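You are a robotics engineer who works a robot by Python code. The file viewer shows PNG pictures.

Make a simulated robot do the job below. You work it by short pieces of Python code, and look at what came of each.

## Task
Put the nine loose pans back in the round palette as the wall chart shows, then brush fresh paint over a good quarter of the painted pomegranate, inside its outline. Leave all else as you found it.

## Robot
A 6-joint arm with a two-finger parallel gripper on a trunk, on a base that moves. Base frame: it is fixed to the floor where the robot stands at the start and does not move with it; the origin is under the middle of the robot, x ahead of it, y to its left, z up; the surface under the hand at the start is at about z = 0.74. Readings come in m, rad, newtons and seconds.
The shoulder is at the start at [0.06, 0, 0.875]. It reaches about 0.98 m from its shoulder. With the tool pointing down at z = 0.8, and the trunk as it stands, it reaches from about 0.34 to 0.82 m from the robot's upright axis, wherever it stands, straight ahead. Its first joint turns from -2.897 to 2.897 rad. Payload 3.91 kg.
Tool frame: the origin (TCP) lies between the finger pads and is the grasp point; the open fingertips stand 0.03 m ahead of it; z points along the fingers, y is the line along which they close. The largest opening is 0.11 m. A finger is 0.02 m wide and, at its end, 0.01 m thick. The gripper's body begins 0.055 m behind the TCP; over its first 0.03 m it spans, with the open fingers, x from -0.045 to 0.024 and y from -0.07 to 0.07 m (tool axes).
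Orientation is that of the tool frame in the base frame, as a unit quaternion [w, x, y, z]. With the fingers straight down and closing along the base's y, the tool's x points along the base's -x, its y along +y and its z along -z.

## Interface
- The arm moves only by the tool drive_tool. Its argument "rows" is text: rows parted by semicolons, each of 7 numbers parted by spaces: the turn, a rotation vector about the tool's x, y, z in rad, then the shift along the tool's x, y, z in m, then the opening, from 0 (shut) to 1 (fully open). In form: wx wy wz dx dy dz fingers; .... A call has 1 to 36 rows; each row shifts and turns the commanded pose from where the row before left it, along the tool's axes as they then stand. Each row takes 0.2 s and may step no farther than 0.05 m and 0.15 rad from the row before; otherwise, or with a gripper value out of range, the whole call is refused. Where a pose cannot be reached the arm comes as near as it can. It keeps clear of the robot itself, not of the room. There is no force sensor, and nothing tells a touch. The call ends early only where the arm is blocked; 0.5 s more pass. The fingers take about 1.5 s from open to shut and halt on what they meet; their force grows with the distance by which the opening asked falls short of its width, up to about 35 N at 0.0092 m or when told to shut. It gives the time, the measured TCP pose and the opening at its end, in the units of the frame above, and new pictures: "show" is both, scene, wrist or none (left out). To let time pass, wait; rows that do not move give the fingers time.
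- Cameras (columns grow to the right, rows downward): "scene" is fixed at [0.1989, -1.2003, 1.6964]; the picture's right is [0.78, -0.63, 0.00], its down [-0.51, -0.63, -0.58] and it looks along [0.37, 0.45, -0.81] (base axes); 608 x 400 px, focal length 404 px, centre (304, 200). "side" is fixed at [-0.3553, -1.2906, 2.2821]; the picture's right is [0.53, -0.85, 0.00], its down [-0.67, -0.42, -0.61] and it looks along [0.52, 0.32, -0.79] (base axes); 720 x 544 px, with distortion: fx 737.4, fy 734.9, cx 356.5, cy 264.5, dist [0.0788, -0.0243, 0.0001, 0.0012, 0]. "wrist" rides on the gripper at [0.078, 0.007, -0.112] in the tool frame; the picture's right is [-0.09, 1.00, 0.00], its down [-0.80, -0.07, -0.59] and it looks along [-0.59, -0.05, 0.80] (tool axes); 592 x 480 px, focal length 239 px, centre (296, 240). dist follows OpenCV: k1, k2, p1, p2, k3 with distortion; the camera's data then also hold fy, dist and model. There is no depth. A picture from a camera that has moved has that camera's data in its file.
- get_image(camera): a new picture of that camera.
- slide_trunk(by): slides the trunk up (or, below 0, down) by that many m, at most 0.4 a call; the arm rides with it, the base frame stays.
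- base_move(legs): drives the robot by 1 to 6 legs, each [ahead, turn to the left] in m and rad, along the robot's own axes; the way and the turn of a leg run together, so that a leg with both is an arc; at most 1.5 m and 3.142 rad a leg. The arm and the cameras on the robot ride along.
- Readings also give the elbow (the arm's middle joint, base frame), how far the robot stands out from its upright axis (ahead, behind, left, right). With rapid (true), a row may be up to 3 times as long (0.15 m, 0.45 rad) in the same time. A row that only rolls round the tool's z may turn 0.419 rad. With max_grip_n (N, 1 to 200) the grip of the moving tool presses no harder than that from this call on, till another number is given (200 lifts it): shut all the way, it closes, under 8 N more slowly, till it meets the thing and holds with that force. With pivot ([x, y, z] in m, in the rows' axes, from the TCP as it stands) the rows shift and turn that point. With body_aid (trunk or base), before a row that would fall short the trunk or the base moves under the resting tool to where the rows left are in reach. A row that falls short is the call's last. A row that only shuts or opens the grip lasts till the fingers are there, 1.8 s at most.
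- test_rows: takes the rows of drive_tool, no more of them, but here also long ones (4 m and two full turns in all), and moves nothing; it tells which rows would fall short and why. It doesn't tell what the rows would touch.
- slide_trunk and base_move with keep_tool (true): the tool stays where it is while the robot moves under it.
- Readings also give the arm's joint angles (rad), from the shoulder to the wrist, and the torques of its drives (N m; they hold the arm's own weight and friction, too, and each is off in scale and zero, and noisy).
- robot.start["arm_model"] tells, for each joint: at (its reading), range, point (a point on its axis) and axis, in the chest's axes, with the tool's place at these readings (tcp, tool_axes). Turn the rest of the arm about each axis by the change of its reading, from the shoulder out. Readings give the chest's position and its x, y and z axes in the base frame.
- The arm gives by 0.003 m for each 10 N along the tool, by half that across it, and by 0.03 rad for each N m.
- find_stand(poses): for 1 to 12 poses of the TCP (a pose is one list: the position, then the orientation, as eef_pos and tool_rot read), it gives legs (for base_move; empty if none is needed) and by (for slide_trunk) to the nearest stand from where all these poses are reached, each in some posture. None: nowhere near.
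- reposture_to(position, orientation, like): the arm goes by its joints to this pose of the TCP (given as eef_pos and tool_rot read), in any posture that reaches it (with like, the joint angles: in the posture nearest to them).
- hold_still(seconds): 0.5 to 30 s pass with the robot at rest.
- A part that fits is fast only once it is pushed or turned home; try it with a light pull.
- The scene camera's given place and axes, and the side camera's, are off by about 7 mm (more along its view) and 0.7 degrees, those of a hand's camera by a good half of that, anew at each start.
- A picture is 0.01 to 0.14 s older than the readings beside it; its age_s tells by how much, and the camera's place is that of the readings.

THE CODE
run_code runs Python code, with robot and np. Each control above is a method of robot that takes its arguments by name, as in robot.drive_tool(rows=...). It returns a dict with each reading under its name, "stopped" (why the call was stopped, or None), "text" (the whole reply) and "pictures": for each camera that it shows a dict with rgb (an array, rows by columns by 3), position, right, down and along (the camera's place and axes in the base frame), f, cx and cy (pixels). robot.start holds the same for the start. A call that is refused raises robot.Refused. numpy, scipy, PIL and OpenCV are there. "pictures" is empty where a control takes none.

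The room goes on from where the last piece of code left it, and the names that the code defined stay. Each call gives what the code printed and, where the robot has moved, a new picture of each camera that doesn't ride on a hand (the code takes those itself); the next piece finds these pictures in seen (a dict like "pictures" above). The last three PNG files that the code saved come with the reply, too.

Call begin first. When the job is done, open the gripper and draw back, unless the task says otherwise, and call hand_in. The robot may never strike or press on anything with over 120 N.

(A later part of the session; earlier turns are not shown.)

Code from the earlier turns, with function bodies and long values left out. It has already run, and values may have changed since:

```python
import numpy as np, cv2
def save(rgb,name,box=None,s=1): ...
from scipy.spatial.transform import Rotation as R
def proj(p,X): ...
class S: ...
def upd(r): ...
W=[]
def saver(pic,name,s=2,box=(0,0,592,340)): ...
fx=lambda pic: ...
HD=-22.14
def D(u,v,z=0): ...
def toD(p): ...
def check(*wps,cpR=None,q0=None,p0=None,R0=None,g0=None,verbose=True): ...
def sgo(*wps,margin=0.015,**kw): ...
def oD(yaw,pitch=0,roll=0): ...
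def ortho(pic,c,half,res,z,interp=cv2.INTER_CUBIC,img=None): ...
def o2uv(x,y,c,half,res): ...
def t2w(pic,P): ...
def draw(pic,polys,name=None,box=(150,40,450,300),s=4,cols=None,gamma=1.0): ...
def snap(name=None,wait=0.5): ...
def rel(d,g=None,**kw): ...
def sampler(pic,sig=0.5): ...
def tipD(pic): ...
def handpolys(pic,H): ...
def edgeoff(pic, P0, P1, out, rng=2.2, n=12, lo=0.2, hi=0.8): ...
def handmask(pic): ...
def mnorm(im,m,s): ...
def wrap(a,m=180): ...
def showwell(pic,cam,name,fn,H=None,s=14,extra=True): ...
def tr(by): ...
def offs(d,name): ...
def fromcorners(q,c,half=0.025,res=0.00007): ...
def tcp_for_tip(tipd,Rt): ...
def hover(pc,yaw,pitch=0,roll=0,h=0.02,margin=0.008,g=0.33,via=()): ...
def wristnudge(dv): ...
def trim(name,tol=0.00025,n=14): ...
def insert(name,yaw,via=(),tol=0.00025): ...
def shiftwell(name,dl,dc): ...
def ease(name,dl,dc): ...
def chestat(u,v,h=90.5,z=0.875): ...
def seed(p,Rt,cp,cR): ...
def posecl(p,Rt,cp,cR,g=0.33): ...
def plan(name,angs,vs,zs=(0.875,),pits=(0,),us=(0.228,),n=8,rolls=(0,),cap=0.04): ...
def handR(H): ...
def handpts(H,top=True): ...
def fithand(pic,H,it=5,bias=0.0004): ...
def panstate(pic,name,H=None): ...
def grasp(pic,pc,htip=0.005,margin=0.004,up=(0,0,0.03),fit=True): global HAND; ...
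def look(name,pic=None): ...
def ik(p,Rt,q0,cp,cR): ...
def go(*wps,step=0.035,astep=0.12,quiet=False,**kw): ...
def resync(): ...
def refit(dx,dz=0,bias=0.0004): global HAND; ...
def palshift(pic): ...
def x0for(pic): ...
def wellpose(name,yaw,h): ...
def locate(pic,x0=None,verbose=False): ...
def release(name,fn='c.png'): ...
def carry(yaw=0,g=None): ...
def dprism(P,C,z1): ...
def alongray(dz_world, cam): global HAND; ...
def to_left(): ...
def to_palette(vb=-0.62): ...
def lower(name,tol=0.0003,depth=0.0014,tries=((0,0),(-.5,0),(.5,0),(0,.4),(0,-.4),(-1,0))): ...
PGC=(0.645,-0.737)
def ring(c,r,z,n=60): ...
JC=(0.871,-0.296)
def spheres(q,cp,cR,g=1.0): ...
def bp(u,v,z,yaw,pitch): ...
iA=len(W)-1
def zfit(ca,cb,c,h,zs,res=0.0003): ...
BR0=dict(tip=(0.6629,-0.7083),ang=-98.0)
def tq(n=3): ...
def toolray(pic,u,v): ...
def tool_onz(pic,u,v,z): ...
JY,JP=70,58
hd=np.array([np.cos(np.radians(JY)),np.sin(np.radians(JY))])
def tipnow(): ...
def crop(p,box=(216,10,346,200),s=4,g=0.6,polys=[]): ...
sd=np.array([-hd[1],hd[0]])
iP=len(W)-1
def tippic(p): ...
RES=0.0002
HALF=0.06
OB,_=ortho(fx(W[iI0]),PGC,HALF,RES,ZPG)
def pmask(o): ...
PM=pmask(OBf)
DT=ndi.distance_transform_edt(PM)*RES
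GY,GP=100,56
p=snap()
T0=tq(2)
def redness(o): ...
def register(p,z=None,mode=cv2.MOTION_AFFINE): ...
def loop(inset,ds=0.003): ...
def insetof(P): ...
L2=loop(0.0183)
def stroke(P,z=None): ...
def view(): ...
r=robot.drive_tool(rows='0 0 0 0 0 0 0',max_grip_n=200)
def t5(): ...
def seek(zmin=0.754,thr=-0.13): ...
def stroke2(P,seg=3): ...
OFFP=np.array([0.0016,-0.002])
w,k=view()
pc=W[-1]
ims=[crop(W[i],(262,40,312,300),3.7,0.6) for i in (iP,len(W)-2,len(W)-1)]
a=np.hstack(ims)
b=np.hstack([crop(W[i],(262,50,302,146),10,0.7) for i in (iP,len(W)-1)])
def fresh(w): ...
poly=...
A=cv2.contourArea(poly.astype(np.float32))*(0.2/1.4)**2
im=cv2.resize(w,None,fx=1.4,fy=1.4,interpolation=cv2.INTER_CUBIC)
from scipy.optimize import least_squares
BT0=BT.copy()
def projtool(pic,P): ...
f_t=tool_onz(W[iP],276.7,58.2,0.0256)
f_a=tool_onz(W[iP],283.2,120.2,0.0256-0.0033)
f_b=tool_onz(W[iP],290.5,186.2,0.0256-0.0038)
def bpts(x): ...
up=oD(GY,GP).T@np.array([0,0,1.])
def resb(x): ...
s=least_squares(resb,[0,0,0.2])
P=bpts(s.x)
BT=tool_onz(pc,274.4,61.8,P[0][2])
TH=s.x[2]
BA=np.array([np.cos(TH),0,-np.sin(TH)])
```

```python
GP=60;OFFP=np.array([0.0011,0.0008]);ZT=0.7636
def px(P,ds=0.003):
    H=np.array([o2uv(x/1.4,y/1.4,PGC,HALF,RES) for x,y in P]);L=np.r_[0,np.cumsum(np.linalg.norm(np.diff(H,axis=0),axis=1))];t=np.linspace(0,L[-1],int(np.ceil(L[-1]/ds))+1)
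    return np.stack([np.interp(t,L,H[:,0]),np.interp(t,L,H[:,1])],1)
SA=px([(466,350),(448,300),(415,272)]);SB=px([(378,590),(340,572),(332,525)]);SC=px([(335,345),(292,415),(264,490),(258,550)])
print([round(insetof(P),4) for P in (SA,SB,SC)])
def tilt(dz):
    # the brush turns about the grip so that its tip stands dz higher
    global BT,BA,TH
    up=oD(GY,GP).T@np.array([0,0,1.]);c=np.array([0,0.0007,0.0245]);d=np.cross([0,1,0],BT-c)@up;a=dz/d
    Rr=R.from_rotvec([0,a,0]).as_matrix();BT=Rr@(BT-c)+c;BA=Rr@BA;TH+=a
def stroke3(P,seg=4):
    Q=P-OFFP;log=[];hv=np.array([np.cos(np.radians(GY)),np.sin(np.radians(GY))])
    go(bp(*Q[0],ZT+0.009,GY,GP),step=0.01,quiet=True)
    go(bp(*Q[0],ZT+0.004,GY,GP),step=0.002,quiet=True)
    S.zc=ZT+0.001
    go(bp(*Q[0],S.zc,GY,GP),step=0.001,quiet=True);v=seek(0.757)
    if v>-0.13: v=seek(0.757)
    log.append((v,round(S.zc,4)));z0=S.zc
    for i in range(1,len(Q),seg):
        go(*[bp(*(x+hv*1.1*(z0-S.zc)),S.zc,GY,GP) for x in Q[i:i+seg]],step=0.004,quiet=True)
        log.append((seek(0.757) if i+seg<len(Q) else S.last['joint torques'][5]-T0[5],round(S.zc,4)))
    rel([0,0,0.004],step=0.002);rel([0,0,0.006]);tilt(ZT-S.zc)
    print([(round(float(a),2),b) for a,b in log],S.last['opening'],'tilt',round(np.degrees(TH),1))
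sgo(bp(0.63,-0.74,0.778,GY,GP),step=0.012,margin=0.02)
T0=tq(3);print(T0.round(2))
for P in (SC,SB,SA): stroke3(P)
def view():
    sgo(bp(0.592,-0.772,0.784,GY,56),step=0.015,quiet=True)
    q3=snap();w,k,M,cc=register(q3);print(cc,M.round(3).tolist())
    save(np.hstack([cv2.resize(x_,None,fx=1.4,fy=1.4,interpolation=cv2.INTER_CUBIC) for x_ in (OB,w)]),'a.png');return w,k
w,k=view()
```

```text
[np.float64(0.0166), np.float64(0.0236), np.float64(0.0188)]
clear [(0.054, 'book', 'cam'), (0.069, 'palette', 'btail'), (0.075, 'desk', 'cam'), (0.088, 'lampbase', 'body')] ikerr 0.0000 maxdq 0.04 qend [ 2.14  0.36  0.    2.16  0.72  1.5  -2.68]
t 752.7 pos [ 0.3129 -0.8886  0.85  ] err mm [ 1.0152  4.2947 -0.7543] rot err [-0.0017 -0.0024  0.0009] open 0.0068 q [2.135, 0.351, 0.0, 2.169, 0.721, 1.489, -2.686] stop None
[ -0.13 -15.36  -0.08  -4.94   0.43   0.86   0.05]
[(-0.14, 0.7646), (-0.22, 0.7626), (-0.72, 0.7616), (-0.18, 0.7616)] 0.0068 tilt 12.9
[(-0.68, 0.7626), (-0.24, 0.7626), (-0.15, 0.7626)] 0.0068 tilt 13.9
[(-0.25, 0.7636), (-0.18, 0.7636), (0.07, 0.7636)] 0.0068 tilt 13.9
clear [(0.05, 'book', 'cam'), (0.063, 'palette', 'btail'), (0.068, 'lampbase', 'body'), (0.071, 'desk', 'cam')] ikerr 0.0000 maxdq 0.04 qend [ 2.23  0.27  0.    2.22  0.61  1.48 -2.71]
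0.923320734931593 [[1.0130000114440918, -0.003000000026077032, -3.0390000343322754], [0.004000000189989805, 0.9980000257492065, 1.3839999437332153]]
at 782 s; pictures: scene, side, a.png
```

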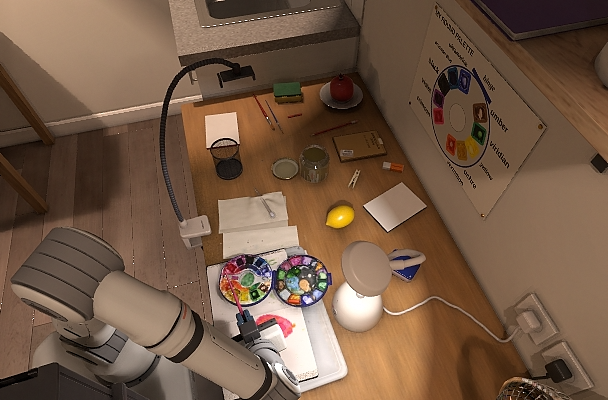

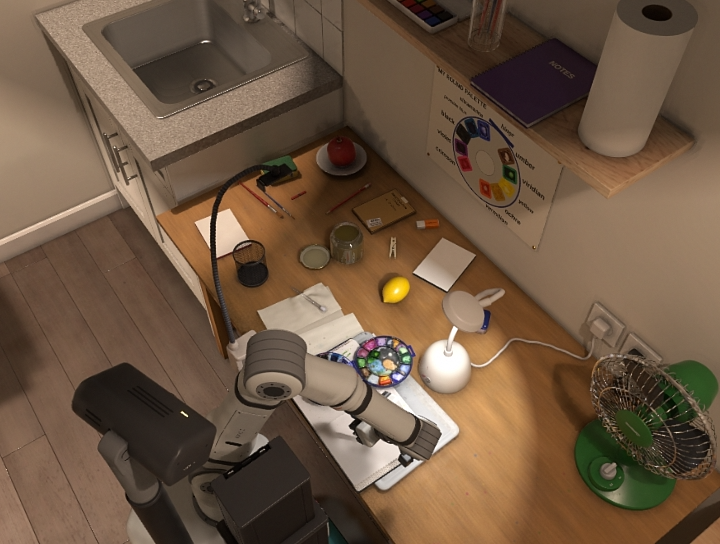

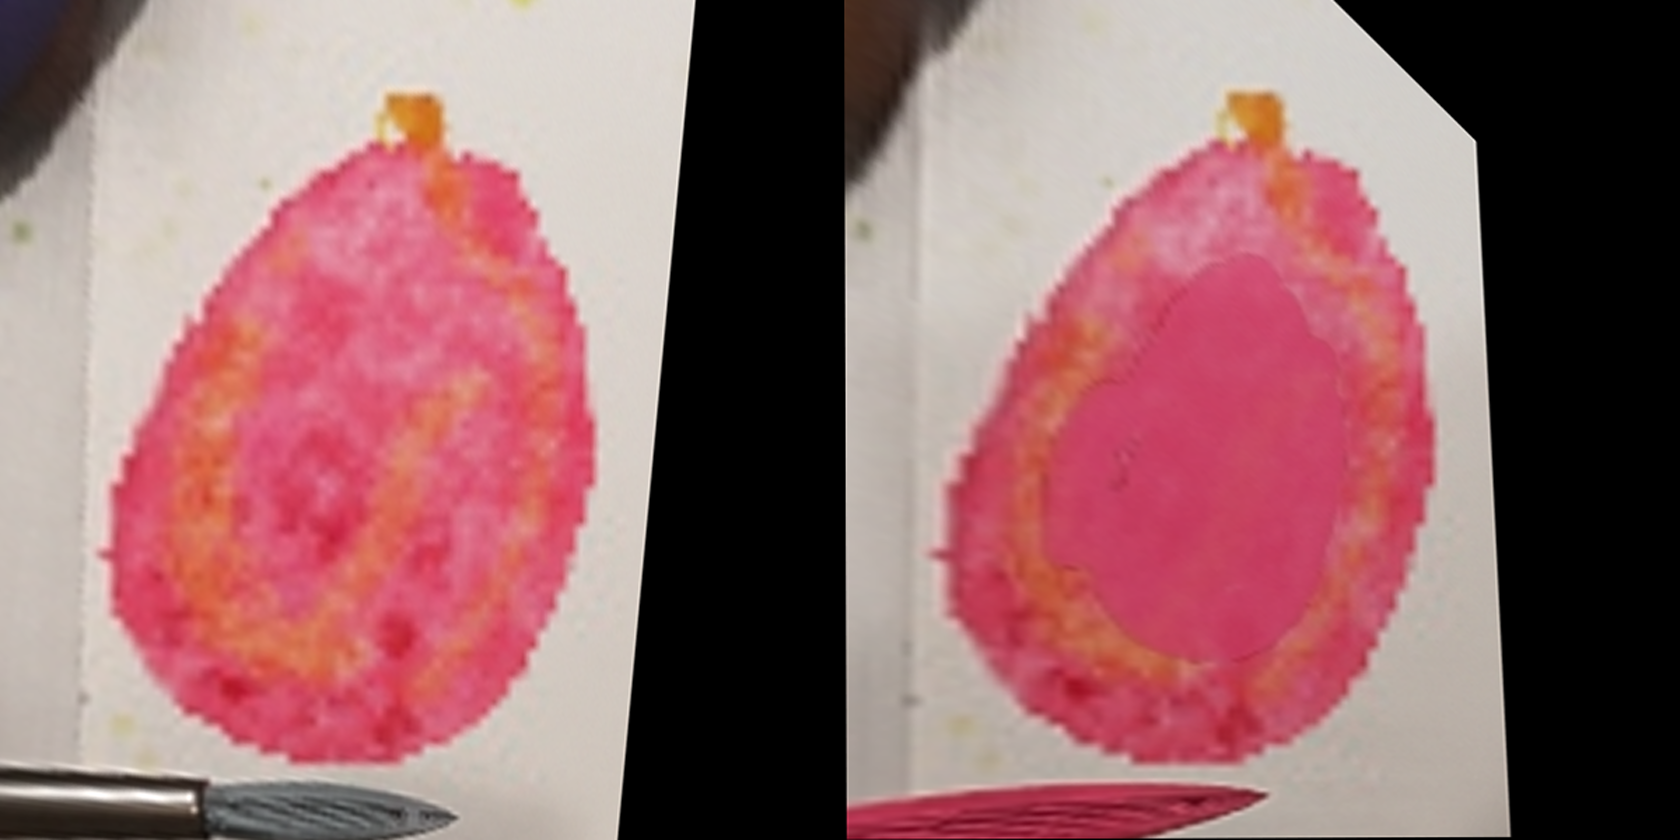

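```python
poly=np.array([(1245,252),(1272,260),(1297,295),(1312,333),(1335,350),(1343,400),(1347,480),(1335,530),(1330,575),(1312,610),(1285,640),(1250,660),(1220,662),(1170,657),(1130,642),(1100,610),(1088,570),(1060,565),(1042,535),(1043,490),(1050,440),(1068,405),(1095,382),(1122,380),(1135,352),(1160,315),(1190,280),(1215,260)],float)
poly[:,0]-=840;A=cv2.contourArea(poly.astype(np.float32))*(0.2/1.4)**2;print('patch mm2',A,'share',A/(PM.sum()*0.04),'least margin mm',1000*min(DT[int(y/1.4),int(x/1.4)] for x,y in poly))
im=cv2.resize(w,None,fx=1.4,fy=1.4,interpolation=cv2.INTER_CUBIC);cv2.polylines(im,[poly.astype(np.int32)],True,(0,255,0),1);save(im,'b.png')
pc=W[-1]
a=crop(pc,(262,40,312,300),3.7,0.6,[np.atleast_2d(x) for x in t2w(pc,bpts([0,-0.0011,TH]))])
b=crop(pc,(262,50,302,146),10,0.7,[np.atleast_2d(x) for x in t2w(pc,bpts([0,-0.0011,TH]))])
save(np.hstack([a[:960],b[:960]]),'a.png');print(BT,bpts([0,-0.0011,TH])[0])
JP=70;JT=np.array(JC)-0.012*hd
toJar=[bp(0.62,-0.70,0.805,95,58),bp(0.70,-0.55,0.835,85,64),bp(0.80,-0.40,0.85,75,JP),bp(*JT,0.845,JY,JP)]
check(*toJar);check(*toJar,bp(*JT,0.787,JY,JP))
```

```text
patch mm2 1829.3673469387759 share 0.3796691267783742 least margin mm 10.373041983911953
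[0.0774 0.0007 0.0053] [0.0774 0.0007 0.0053]
clear [(0.048, 'lamphead', 'wrist'), (0.069, 'book', 'cam'), (0.073, 'jar', 'finger'), (0.074, 'palette', 'btail')] ikerr 0.0000 maxdq 0.05 qend [ 1.23  0.54  0.    1.7   1.73  0.8  -2.17]
clear [(0.015, 'jar', 'finger'), (0.037, 'lemon', 'cam'), (0.048, 'lamphead', 'wrist'), (0.06, 'desk', 'cam')] ikerr 0.0000 maxdq 0.06 qend [ 1.23  0.62  0.    1.74  1.84  0.83 -2.34]
at 782 s; pictures: b.png, a.png
```

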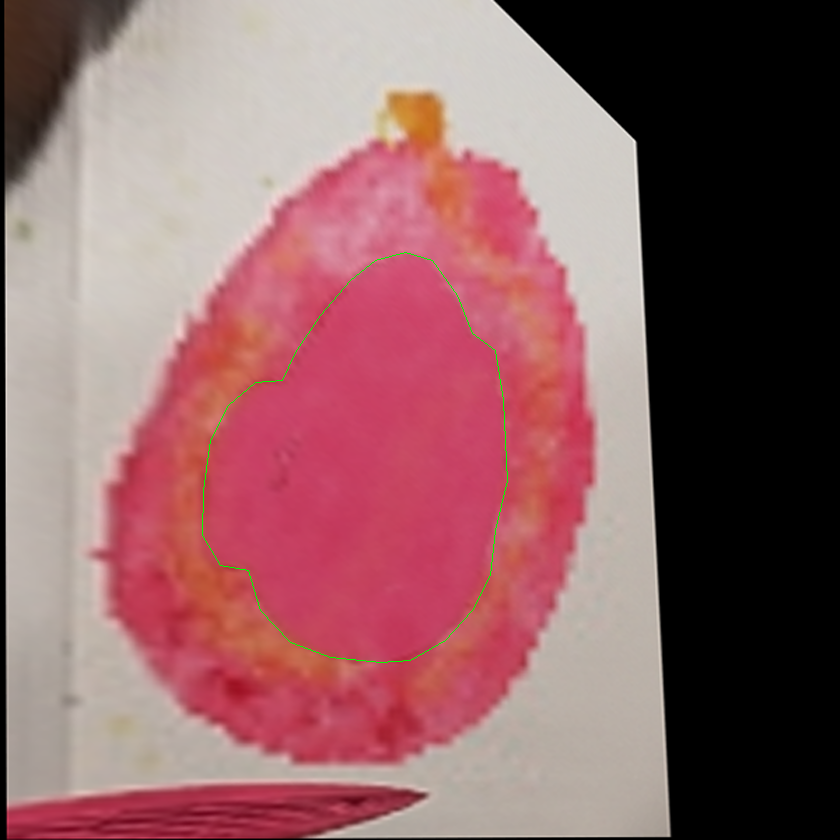

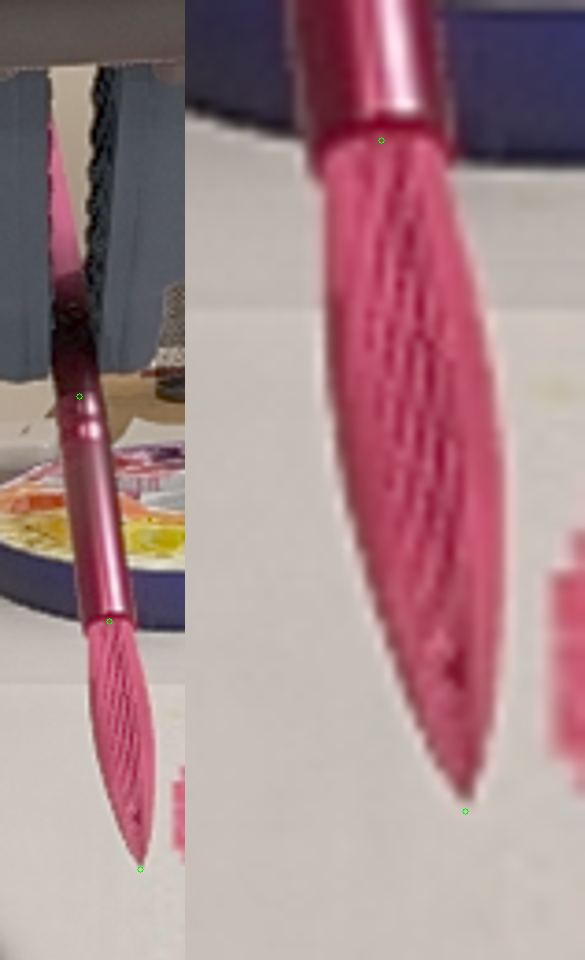

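```python
sgo(*toJar,margin=0.02,step=0.03)
p0=snap();print(tippic(p0))
draw(fx(p0),[ring(JC,0.035,0.827),np.array([D(*JT,0.827)]),t2w(p0,BT)],'b.png',(176,0,416,220),3.5,None,0.6)
go(bp(*JT,0.81,JY,JP),step=0.008,quiet=True)
go(bp(*JT,0.788,JY,JP),step=0.006,quiet=True);p1=snap()
for k in range(2):
    go(bp(*(JT+0.007*sd),0.788,JY,JP),bp(*(JT-0.007*sd),0.788,JY,JP),bp(*(JT+0.007*sd),0.788,JY,JP),bp(*JT,0.788,JY,JP),step=0.005,quiet=True)
go(bp(*JT,0.815,JY,JP),step=0.006,quiet=True);p2=snap(wait=1.5)
save(np.hstack([crop(q_,(226,10,336,200)) for q_ in (p0,p1,p2)]),'a.png');print(S.last['opening'])
```

```text
clear [(0.048, 'lamphead', 'wrist'), (0.069, 'book', 'cam'), (0.073, 'jar', 'finger'), (0.074, 'palette', 'btail')] ikerr 0.0000 maxdq 0.05 qend [ 1.23  0.54  0.    1.7   1.73  0.8  -2.17]
t 786.5 pos [ 0.7024 -0.5913  0.9176] err mm [ 0.2277  4.4829 -1.9697] rot err [-0.0021  0.0029 -0.0013] open 0.0068 q [1.223, 0.539, 0.0, 1.696, 1.73, 0.791, -2.164] stop None
[ 0.8669 -0.3037  0.8421]
0.0068
at 798 s; pictures: scene, side, b.png, a.png
```

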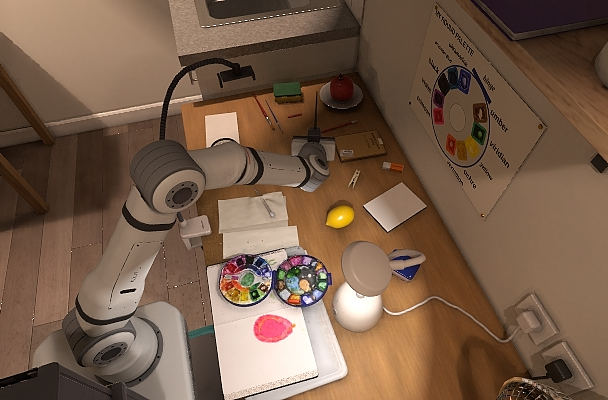

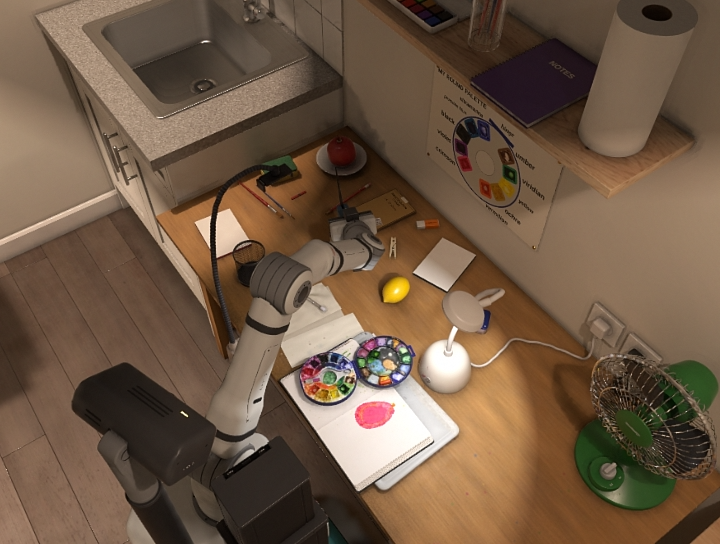

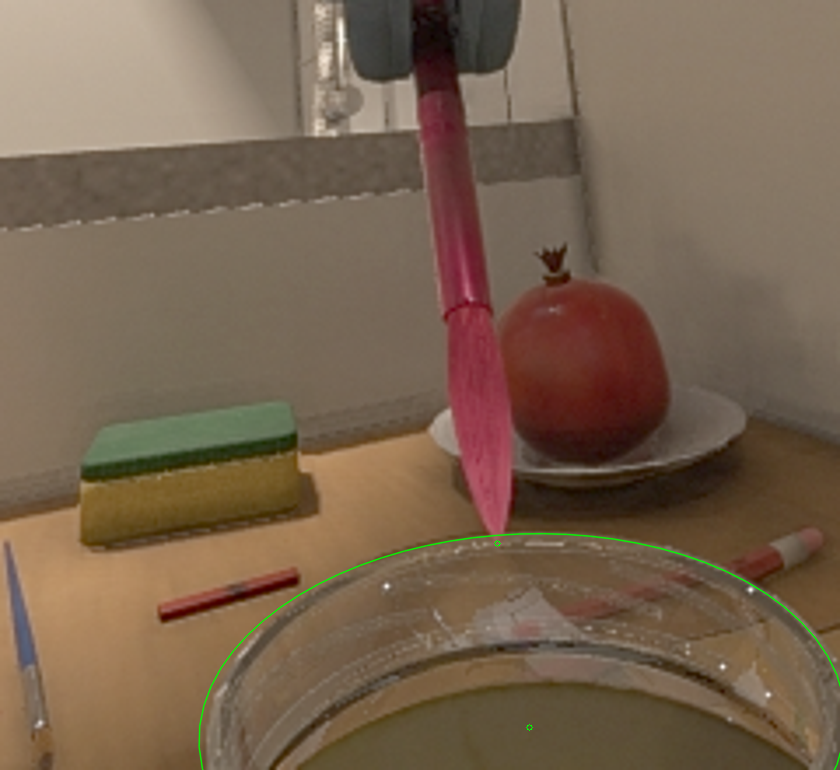

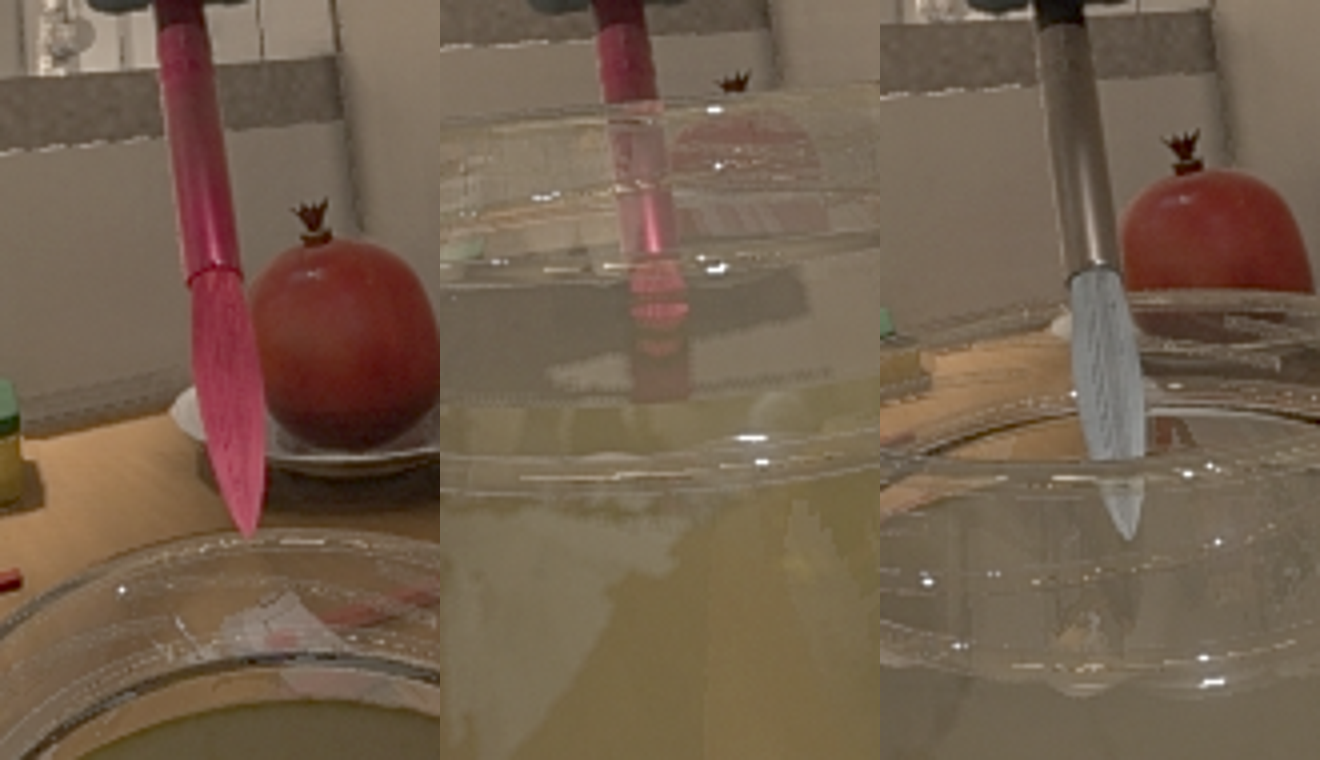

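```python
upd(robot.hold_still(seconds=2))
go(bp(*JT,0.848,JY,JP),step=0.008,quiet=True)
LP=11
def lay(h):
    Rt=oD(-98,LP);p_=D(*BR0['tip'],0)-Rt@BT;p_[2]=0.7635+0.0304+h;return (p_,Rt)
back=[bp(0.80,-0.40,0.85,75,JP),bp(0.68,-0.58,0.835,80,50),(D(0.615,-0.68,0.85),oD(60,22)),(D(0.61,-0.72,0.842),oD(10,14)),(D(0.63,-0.75,0.835),oD(-40,13)),(D(0.645,-0.775,0.828),oD(-80,12)),lay(0.015)]
sgo(*back,margin=0.018,step=0.03)
p=snap();print(tippic(p),toD(p['tp']),S.last['opening'])
o,_=ortho(fx(p),(0.65,-0.77),0.075,0.00016,tippic(p)[2]);saver(p,'a.png',2.5)
```

```text
clear [(0.015, 'book', 'btail'), (0.03, 'palette', 'btail'), (0.034, 'desk', 'btail'), (0.036, 'lampbase', 'btail')] ikerr 0.0000 maxdq 0.11 qend [ 1.81  0.13  0.    2.26 -0.28  0.75  1.71]
Traceback (most recent call last):
  File "code119", line 7, in <module>
    sgo(*back,margin=0.018,step=0.03)
    ~~~^^^^^^^^^^^^^^^^^^^^^^^^^^^^^^
  File "code8", line 48, in sgo
    if d<margin or e>0.002 or dq>0.45: raise RuntimeError('unsafe')
                                       ^^^^^^^^^^^^^^^^^^^^^^^^^^^^
RuntimeError: unsafe
at 801 s; pictures: scene, side
```

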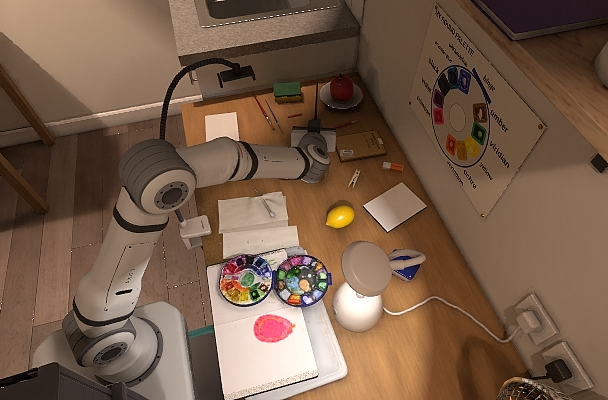

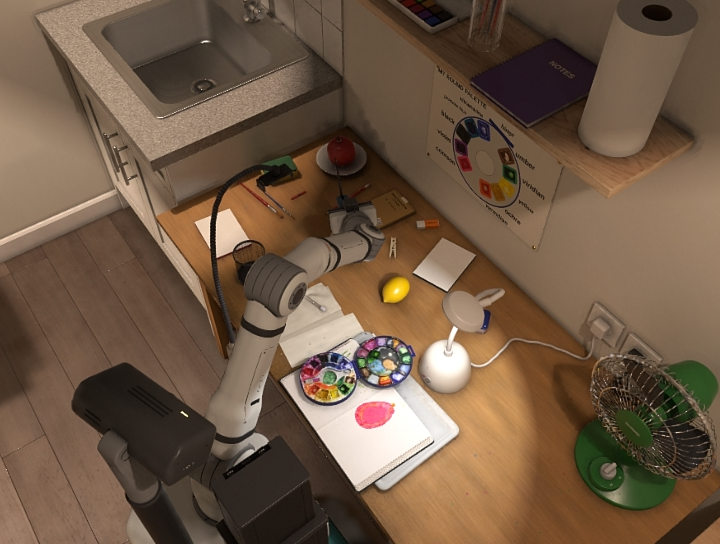

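```python
sgo(*back,margin=0.012,step=0.03)
p=snap();print(tippic(p),toD(p['tp']),S.last['opening'])
saver(p,'a.png',2.5)
```

```text
clear [(0.015, 'book', 'btail'), (0.03, 'palette', 'btail'), (0.034, 'desk', 'btail'), (0.036, 'lampbase', 'btail')] ikerr 0.0000 maxdq 0.11 qend [ 1.81  0.13  0.    2.26 -0.28  0.75  1.71]
t 810.2 pos [ 0.3105 -0.966   0.8089] err mm [ 1.5984  4.3942 -0.    ] rot err [-0.007  -0.004   0.0037] open 0.0068 q [1.794, 0.129, 0.0, 2.265, -0.288, 0.75, 1.728] stop None
[ 0.6629 -0.7026  0.787 ] [ 0.6518 -0.7768  0.807 ] 0.0068
at 811 s; pictures: scene, side, a.png
```

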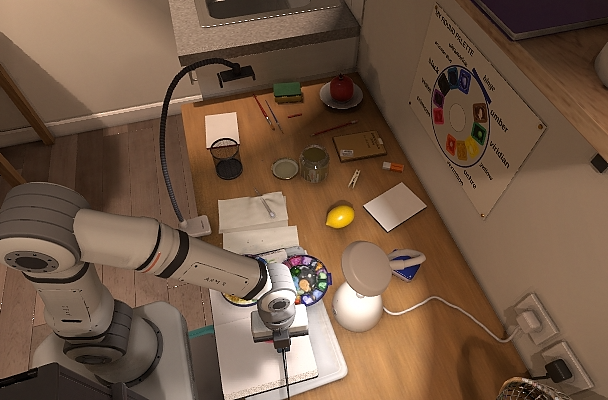

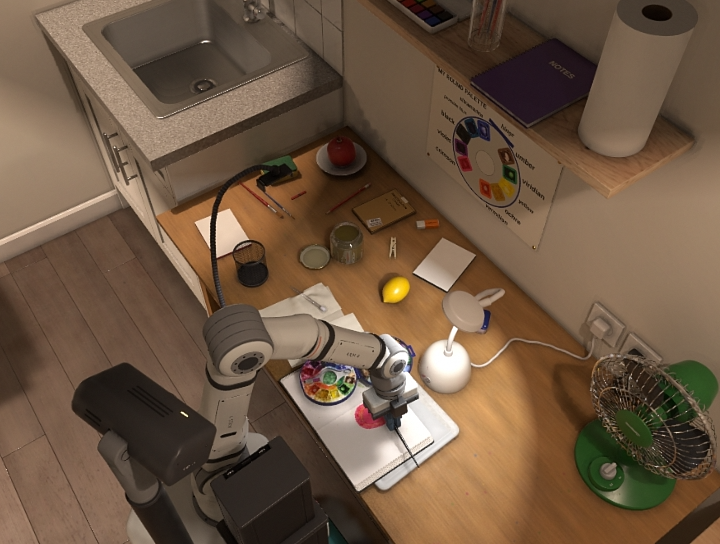

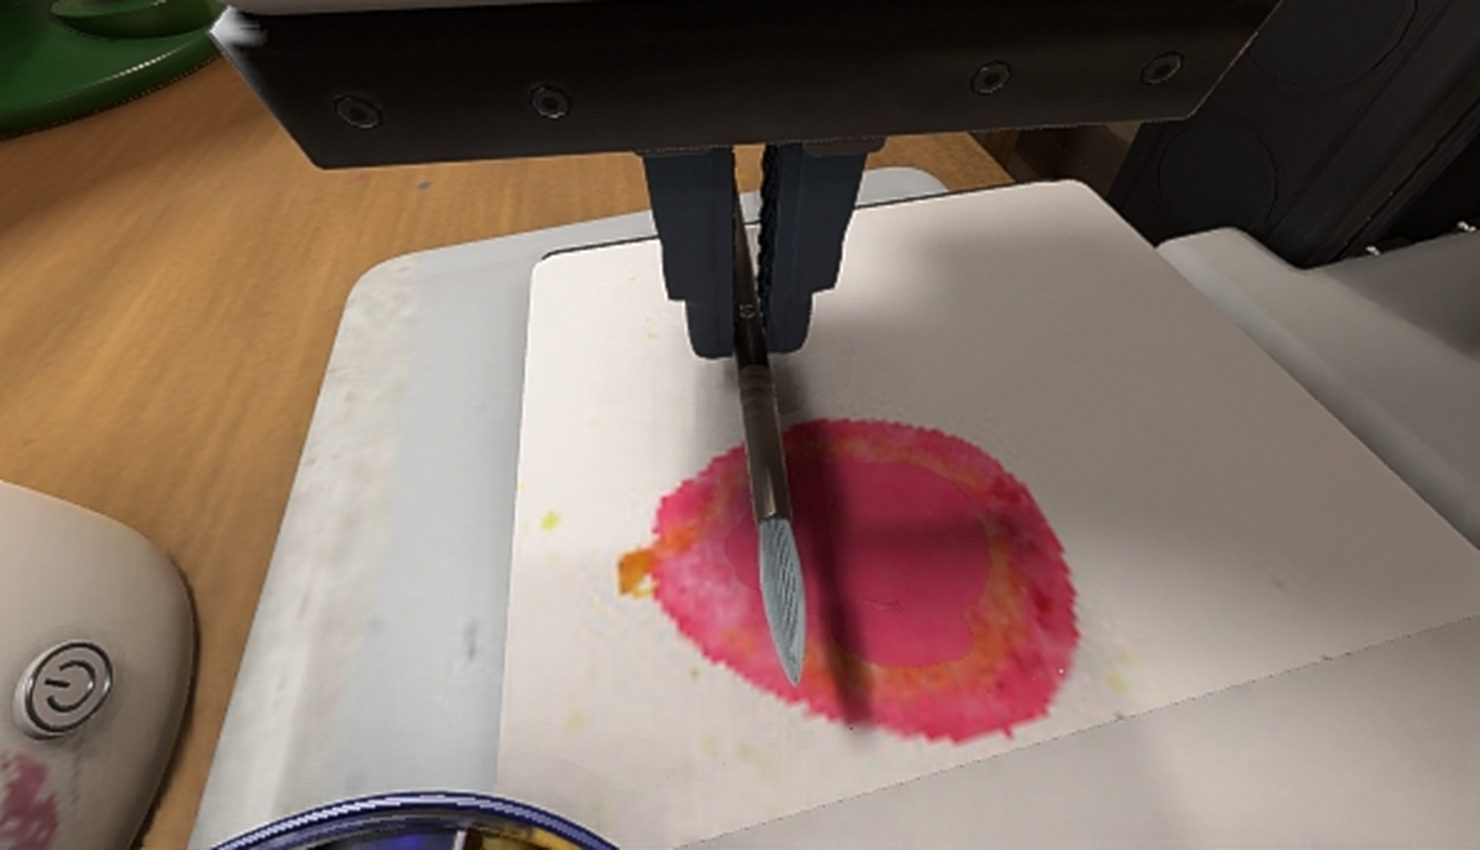

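```python
rel(D(0,-0.0055,0),step=0.003);tr(-0.010)
T0=tq(4);print(toD(S.mp),T0.round(2))
for k in range(9):
    tr(-0.001);T=tq(2);d=T-T0;print(round(S.p[2],4),np.round(toD(S.mp),4),d.round(2))
    if d[1]+d[3]>1.3 or abs(d[5])>0.15: print('touch');break
p=snap();print(tippic(p))
save(crop(p,(216,30,376,250),4,0.7),'a.png')
```

```text
[ 0.6517 -0.7831  0.7983] [  0.01 -11.7    0.14  -6.45  -0.14  -0.01   0.05]
0.7979 [ 0.6511 -0.7823  0.7967] [-0.08 -0.18 -0.38 -0.39 -0.01  0.02 -0.04]
0.7969 [ 0.6513 -0.7829  0.7968] [ 0.14 -0.3  -0.29  0.09 -0.01 -0.02 -0.07]
0.7959 [ 0.6528 -0.7828  0.7941] [-0.02 -0.48 -0.2  -0.29  0.04  0.02 -0.04]
0.7949 [ 0.6528 -0.7828  0.7941] [-0.06 -0.03 -0.46  0.23  0.01  0.01 -0.03]
0.7939 [ 0.6526 -0.7838  0.7921] [-0.02  0.   -0.23 -0.17  0.    0.01 -0.04]
0.7929 [ 0.652  -0.7837  0.791 ] [ 0.38  0.16 -0.01  0.34  0.01  0.18  0.01]
touch
[ 0.663  -0.7099  0.7723]
at 824 s; pictures: scene, side, a.png
```

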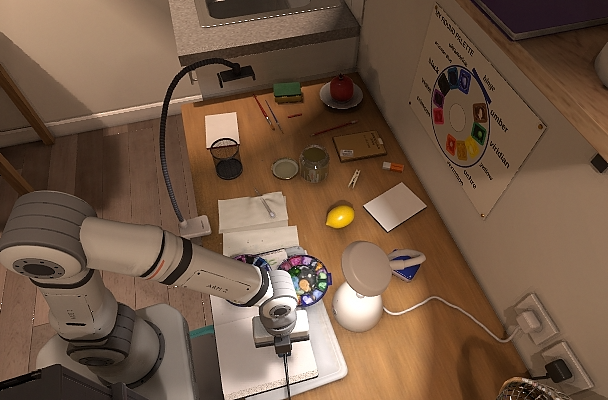

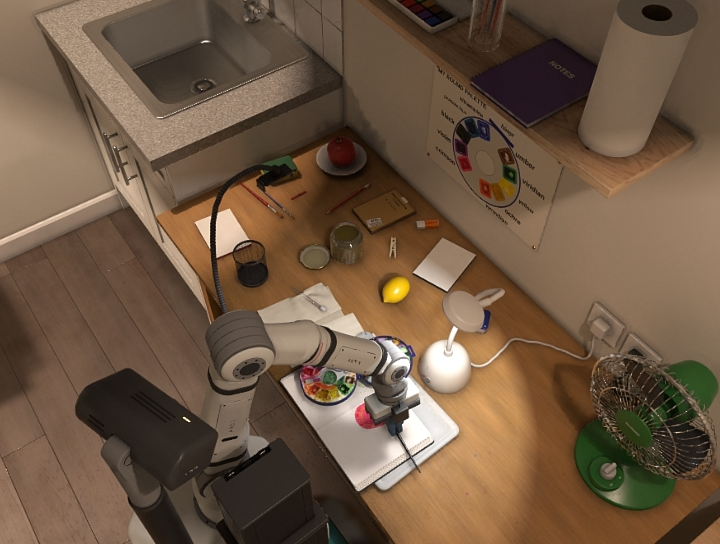

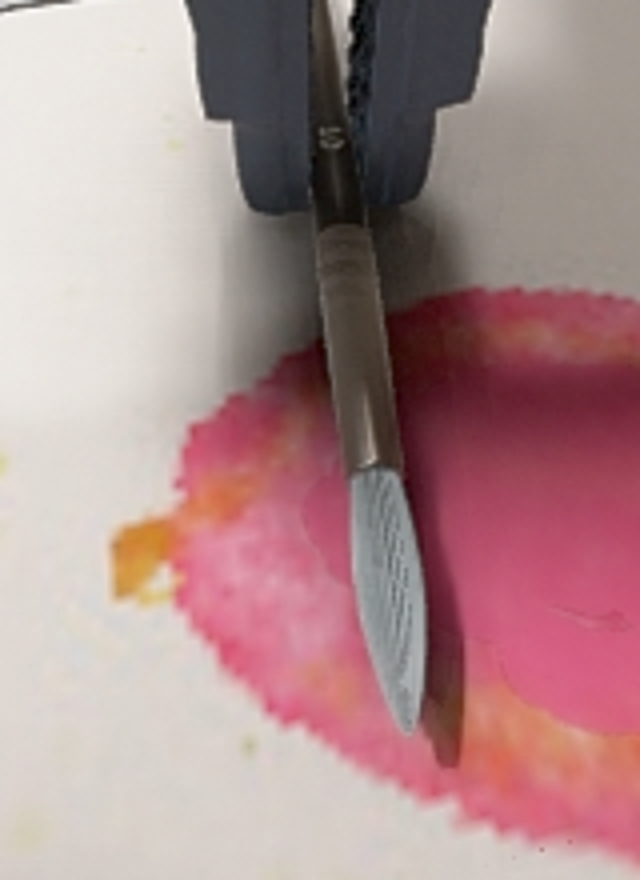

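```python
r=robot.drive_tool(rows='0 0 0 0 0 0 0.095');upd(r);S.g=0.095;print(r['opening'])
pa=snap(wait=2.0);S.brush=False
r=robot.drive_tool(rows='0 0 0 0 0 0 0.25');upd(r);S.g=0.25
pb_=snap(wait=2.0)
tr(0.025);pc_=snap(wait=2.0);pd_=snap(wait=3.0)
save(np.hstack([crop(q_,(226,30,346,280),3.6,0.7) for q_ in (pa,pb_,pc_,pd_)]),'a.png')
c=(0.65,-0.77)
save(np.hstack([ortho(fx(q_),c,0.075,0.00018,0.765)[0] for q_ in (W[iA],pd_)]),'b.png')
```

```text
0.0106
at 836 s; pictures: scene, side, a.png, b.png
```

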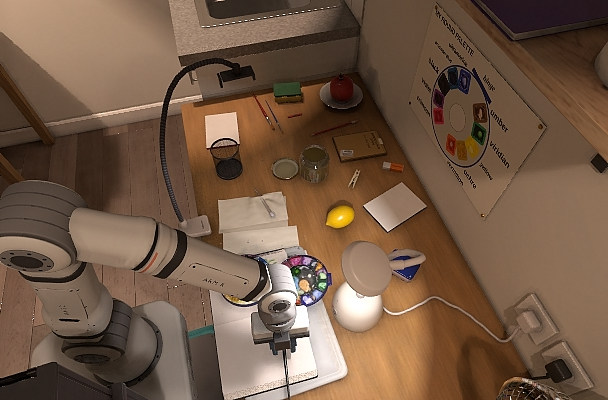

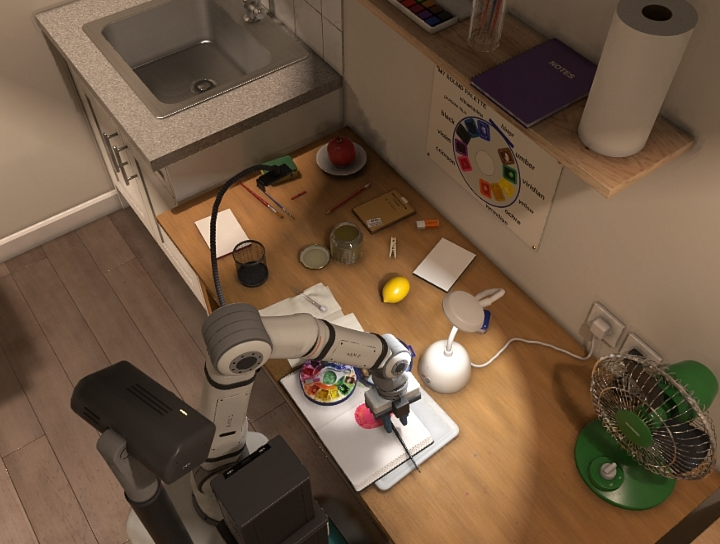

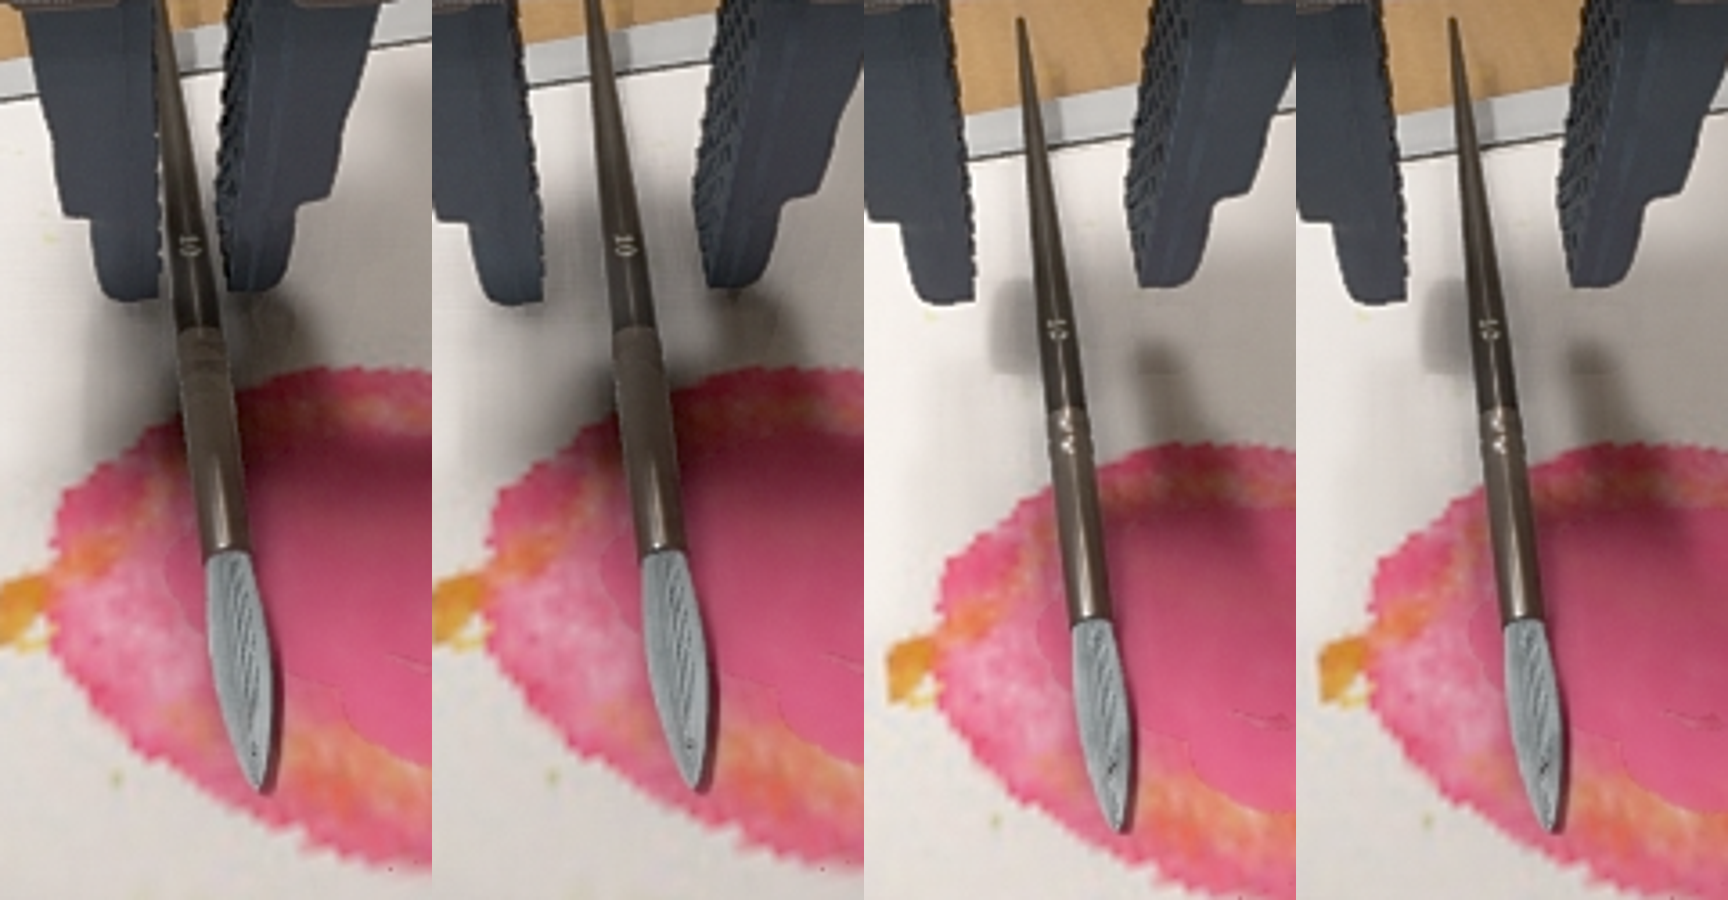

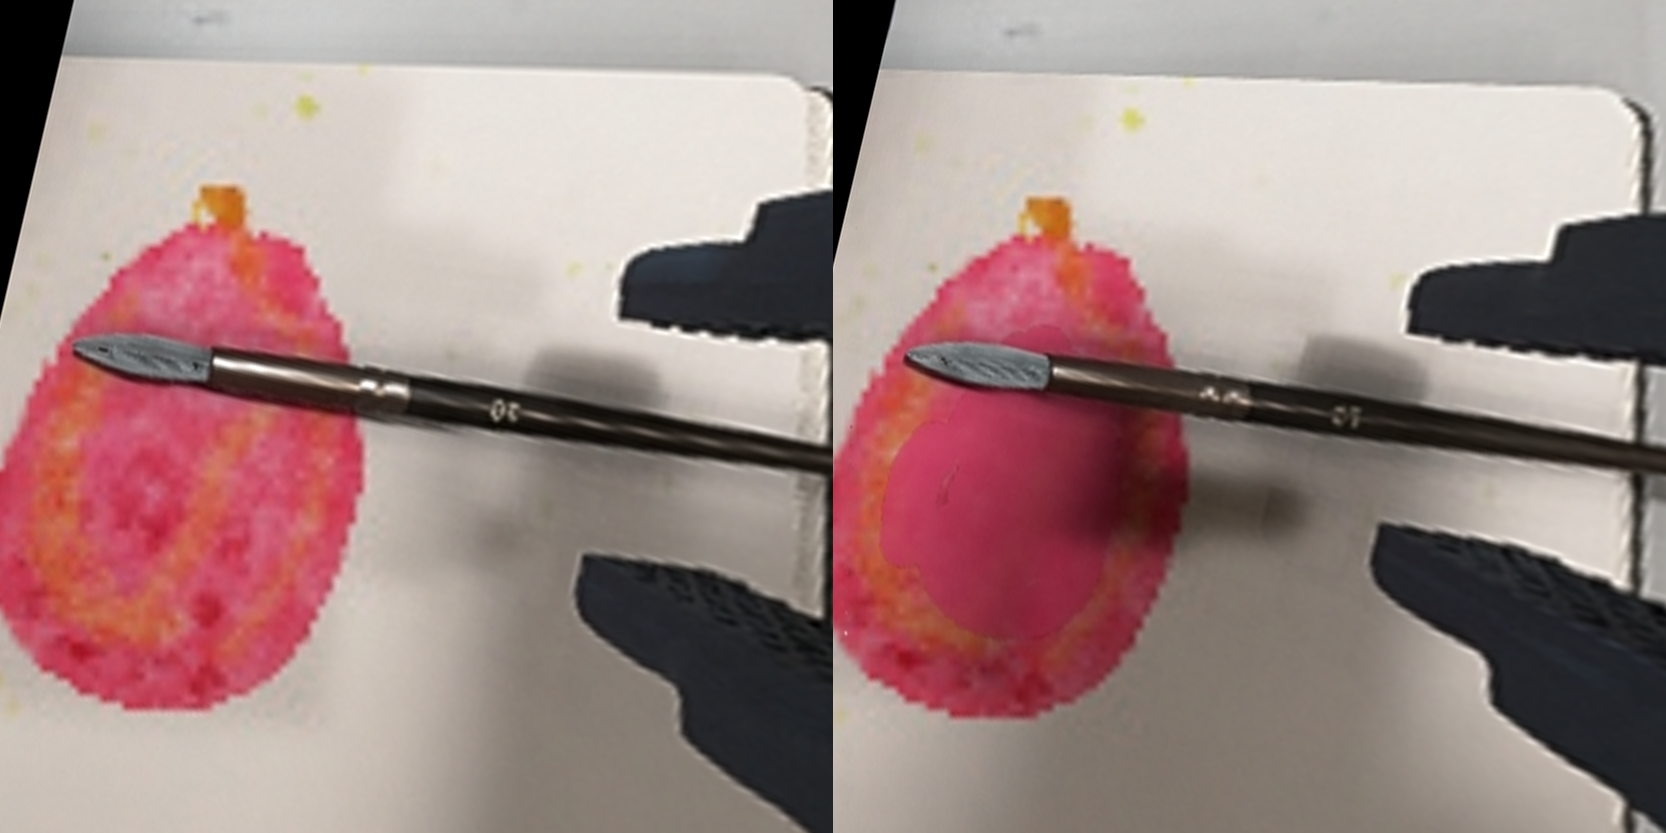

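```python
resync()
for i in (222,223,224,225,226):
    Rt=W[i]['tR'];hdg=-Rt[:,0];print(i,toD(W[i]['tp']).round(4),'yaw',round(np.degrees(np.arctan2(hdg[1],hdg[0]))-HD,1),'pitch',round(np.degrees(np.arccos(-Rt[2,2])),1))
def orth(Rt):
    U_,_,Vt=np.linalg.svd(Rt);return U_@Vt
sgo((D(0.645,-0.76,0.835),oD(-90,8),0.9),(D(0.63,-0.66,0.845),oD(-40,10)),(D(0.62,-0.60,0.845),oD(0,10)),(D(0.645,-0.60,0.835),oD(0,15)),margin=0.02)
p=snap();iF1=len(W)-1;saver(p,'a.png',4.5,(130,0,460,230))
```

```text
222 [ 0.6105 -0.6424  0.8075] yaw 11.2 pitch 7.1
223 [ 0.6106 -0.6425  0.8066] yaw 11.2 pitch 7.2
224 [ 0.6097 -0.6441  0.8369] yaw 11.1 pitch 6.9
225 [ 0.6563 -0.5999  0.8337] yaw 0.0 pitch 0.2
226 [ 0.6115 -0.5552  0.8353] yaw 90.0 pitch 0.3
clear [(0.055, 'lamphead', 'wrist'), (0.072, 'lampbase', 'finger'), (0.105, 'palette', 'body'), (0.114, 'book', 'body')] ikerr 0.0000 maxdq 0.09 qend [ 1.38 -0.05  0.    2.41 -0.12  0.52  0.32]
t 839.5 pos [ 0.368  -0.7986  0.8359] err mm [-3.3835  0.216   0.9   ] rot err [-0.0002  0.0063 -0.0036] open 0.0989 q [1.381, -0.054, 0.0, 2.412, -0.112, 0.536, 0.311] stop None
at 840 s; pictures: scene, side, a.png
```

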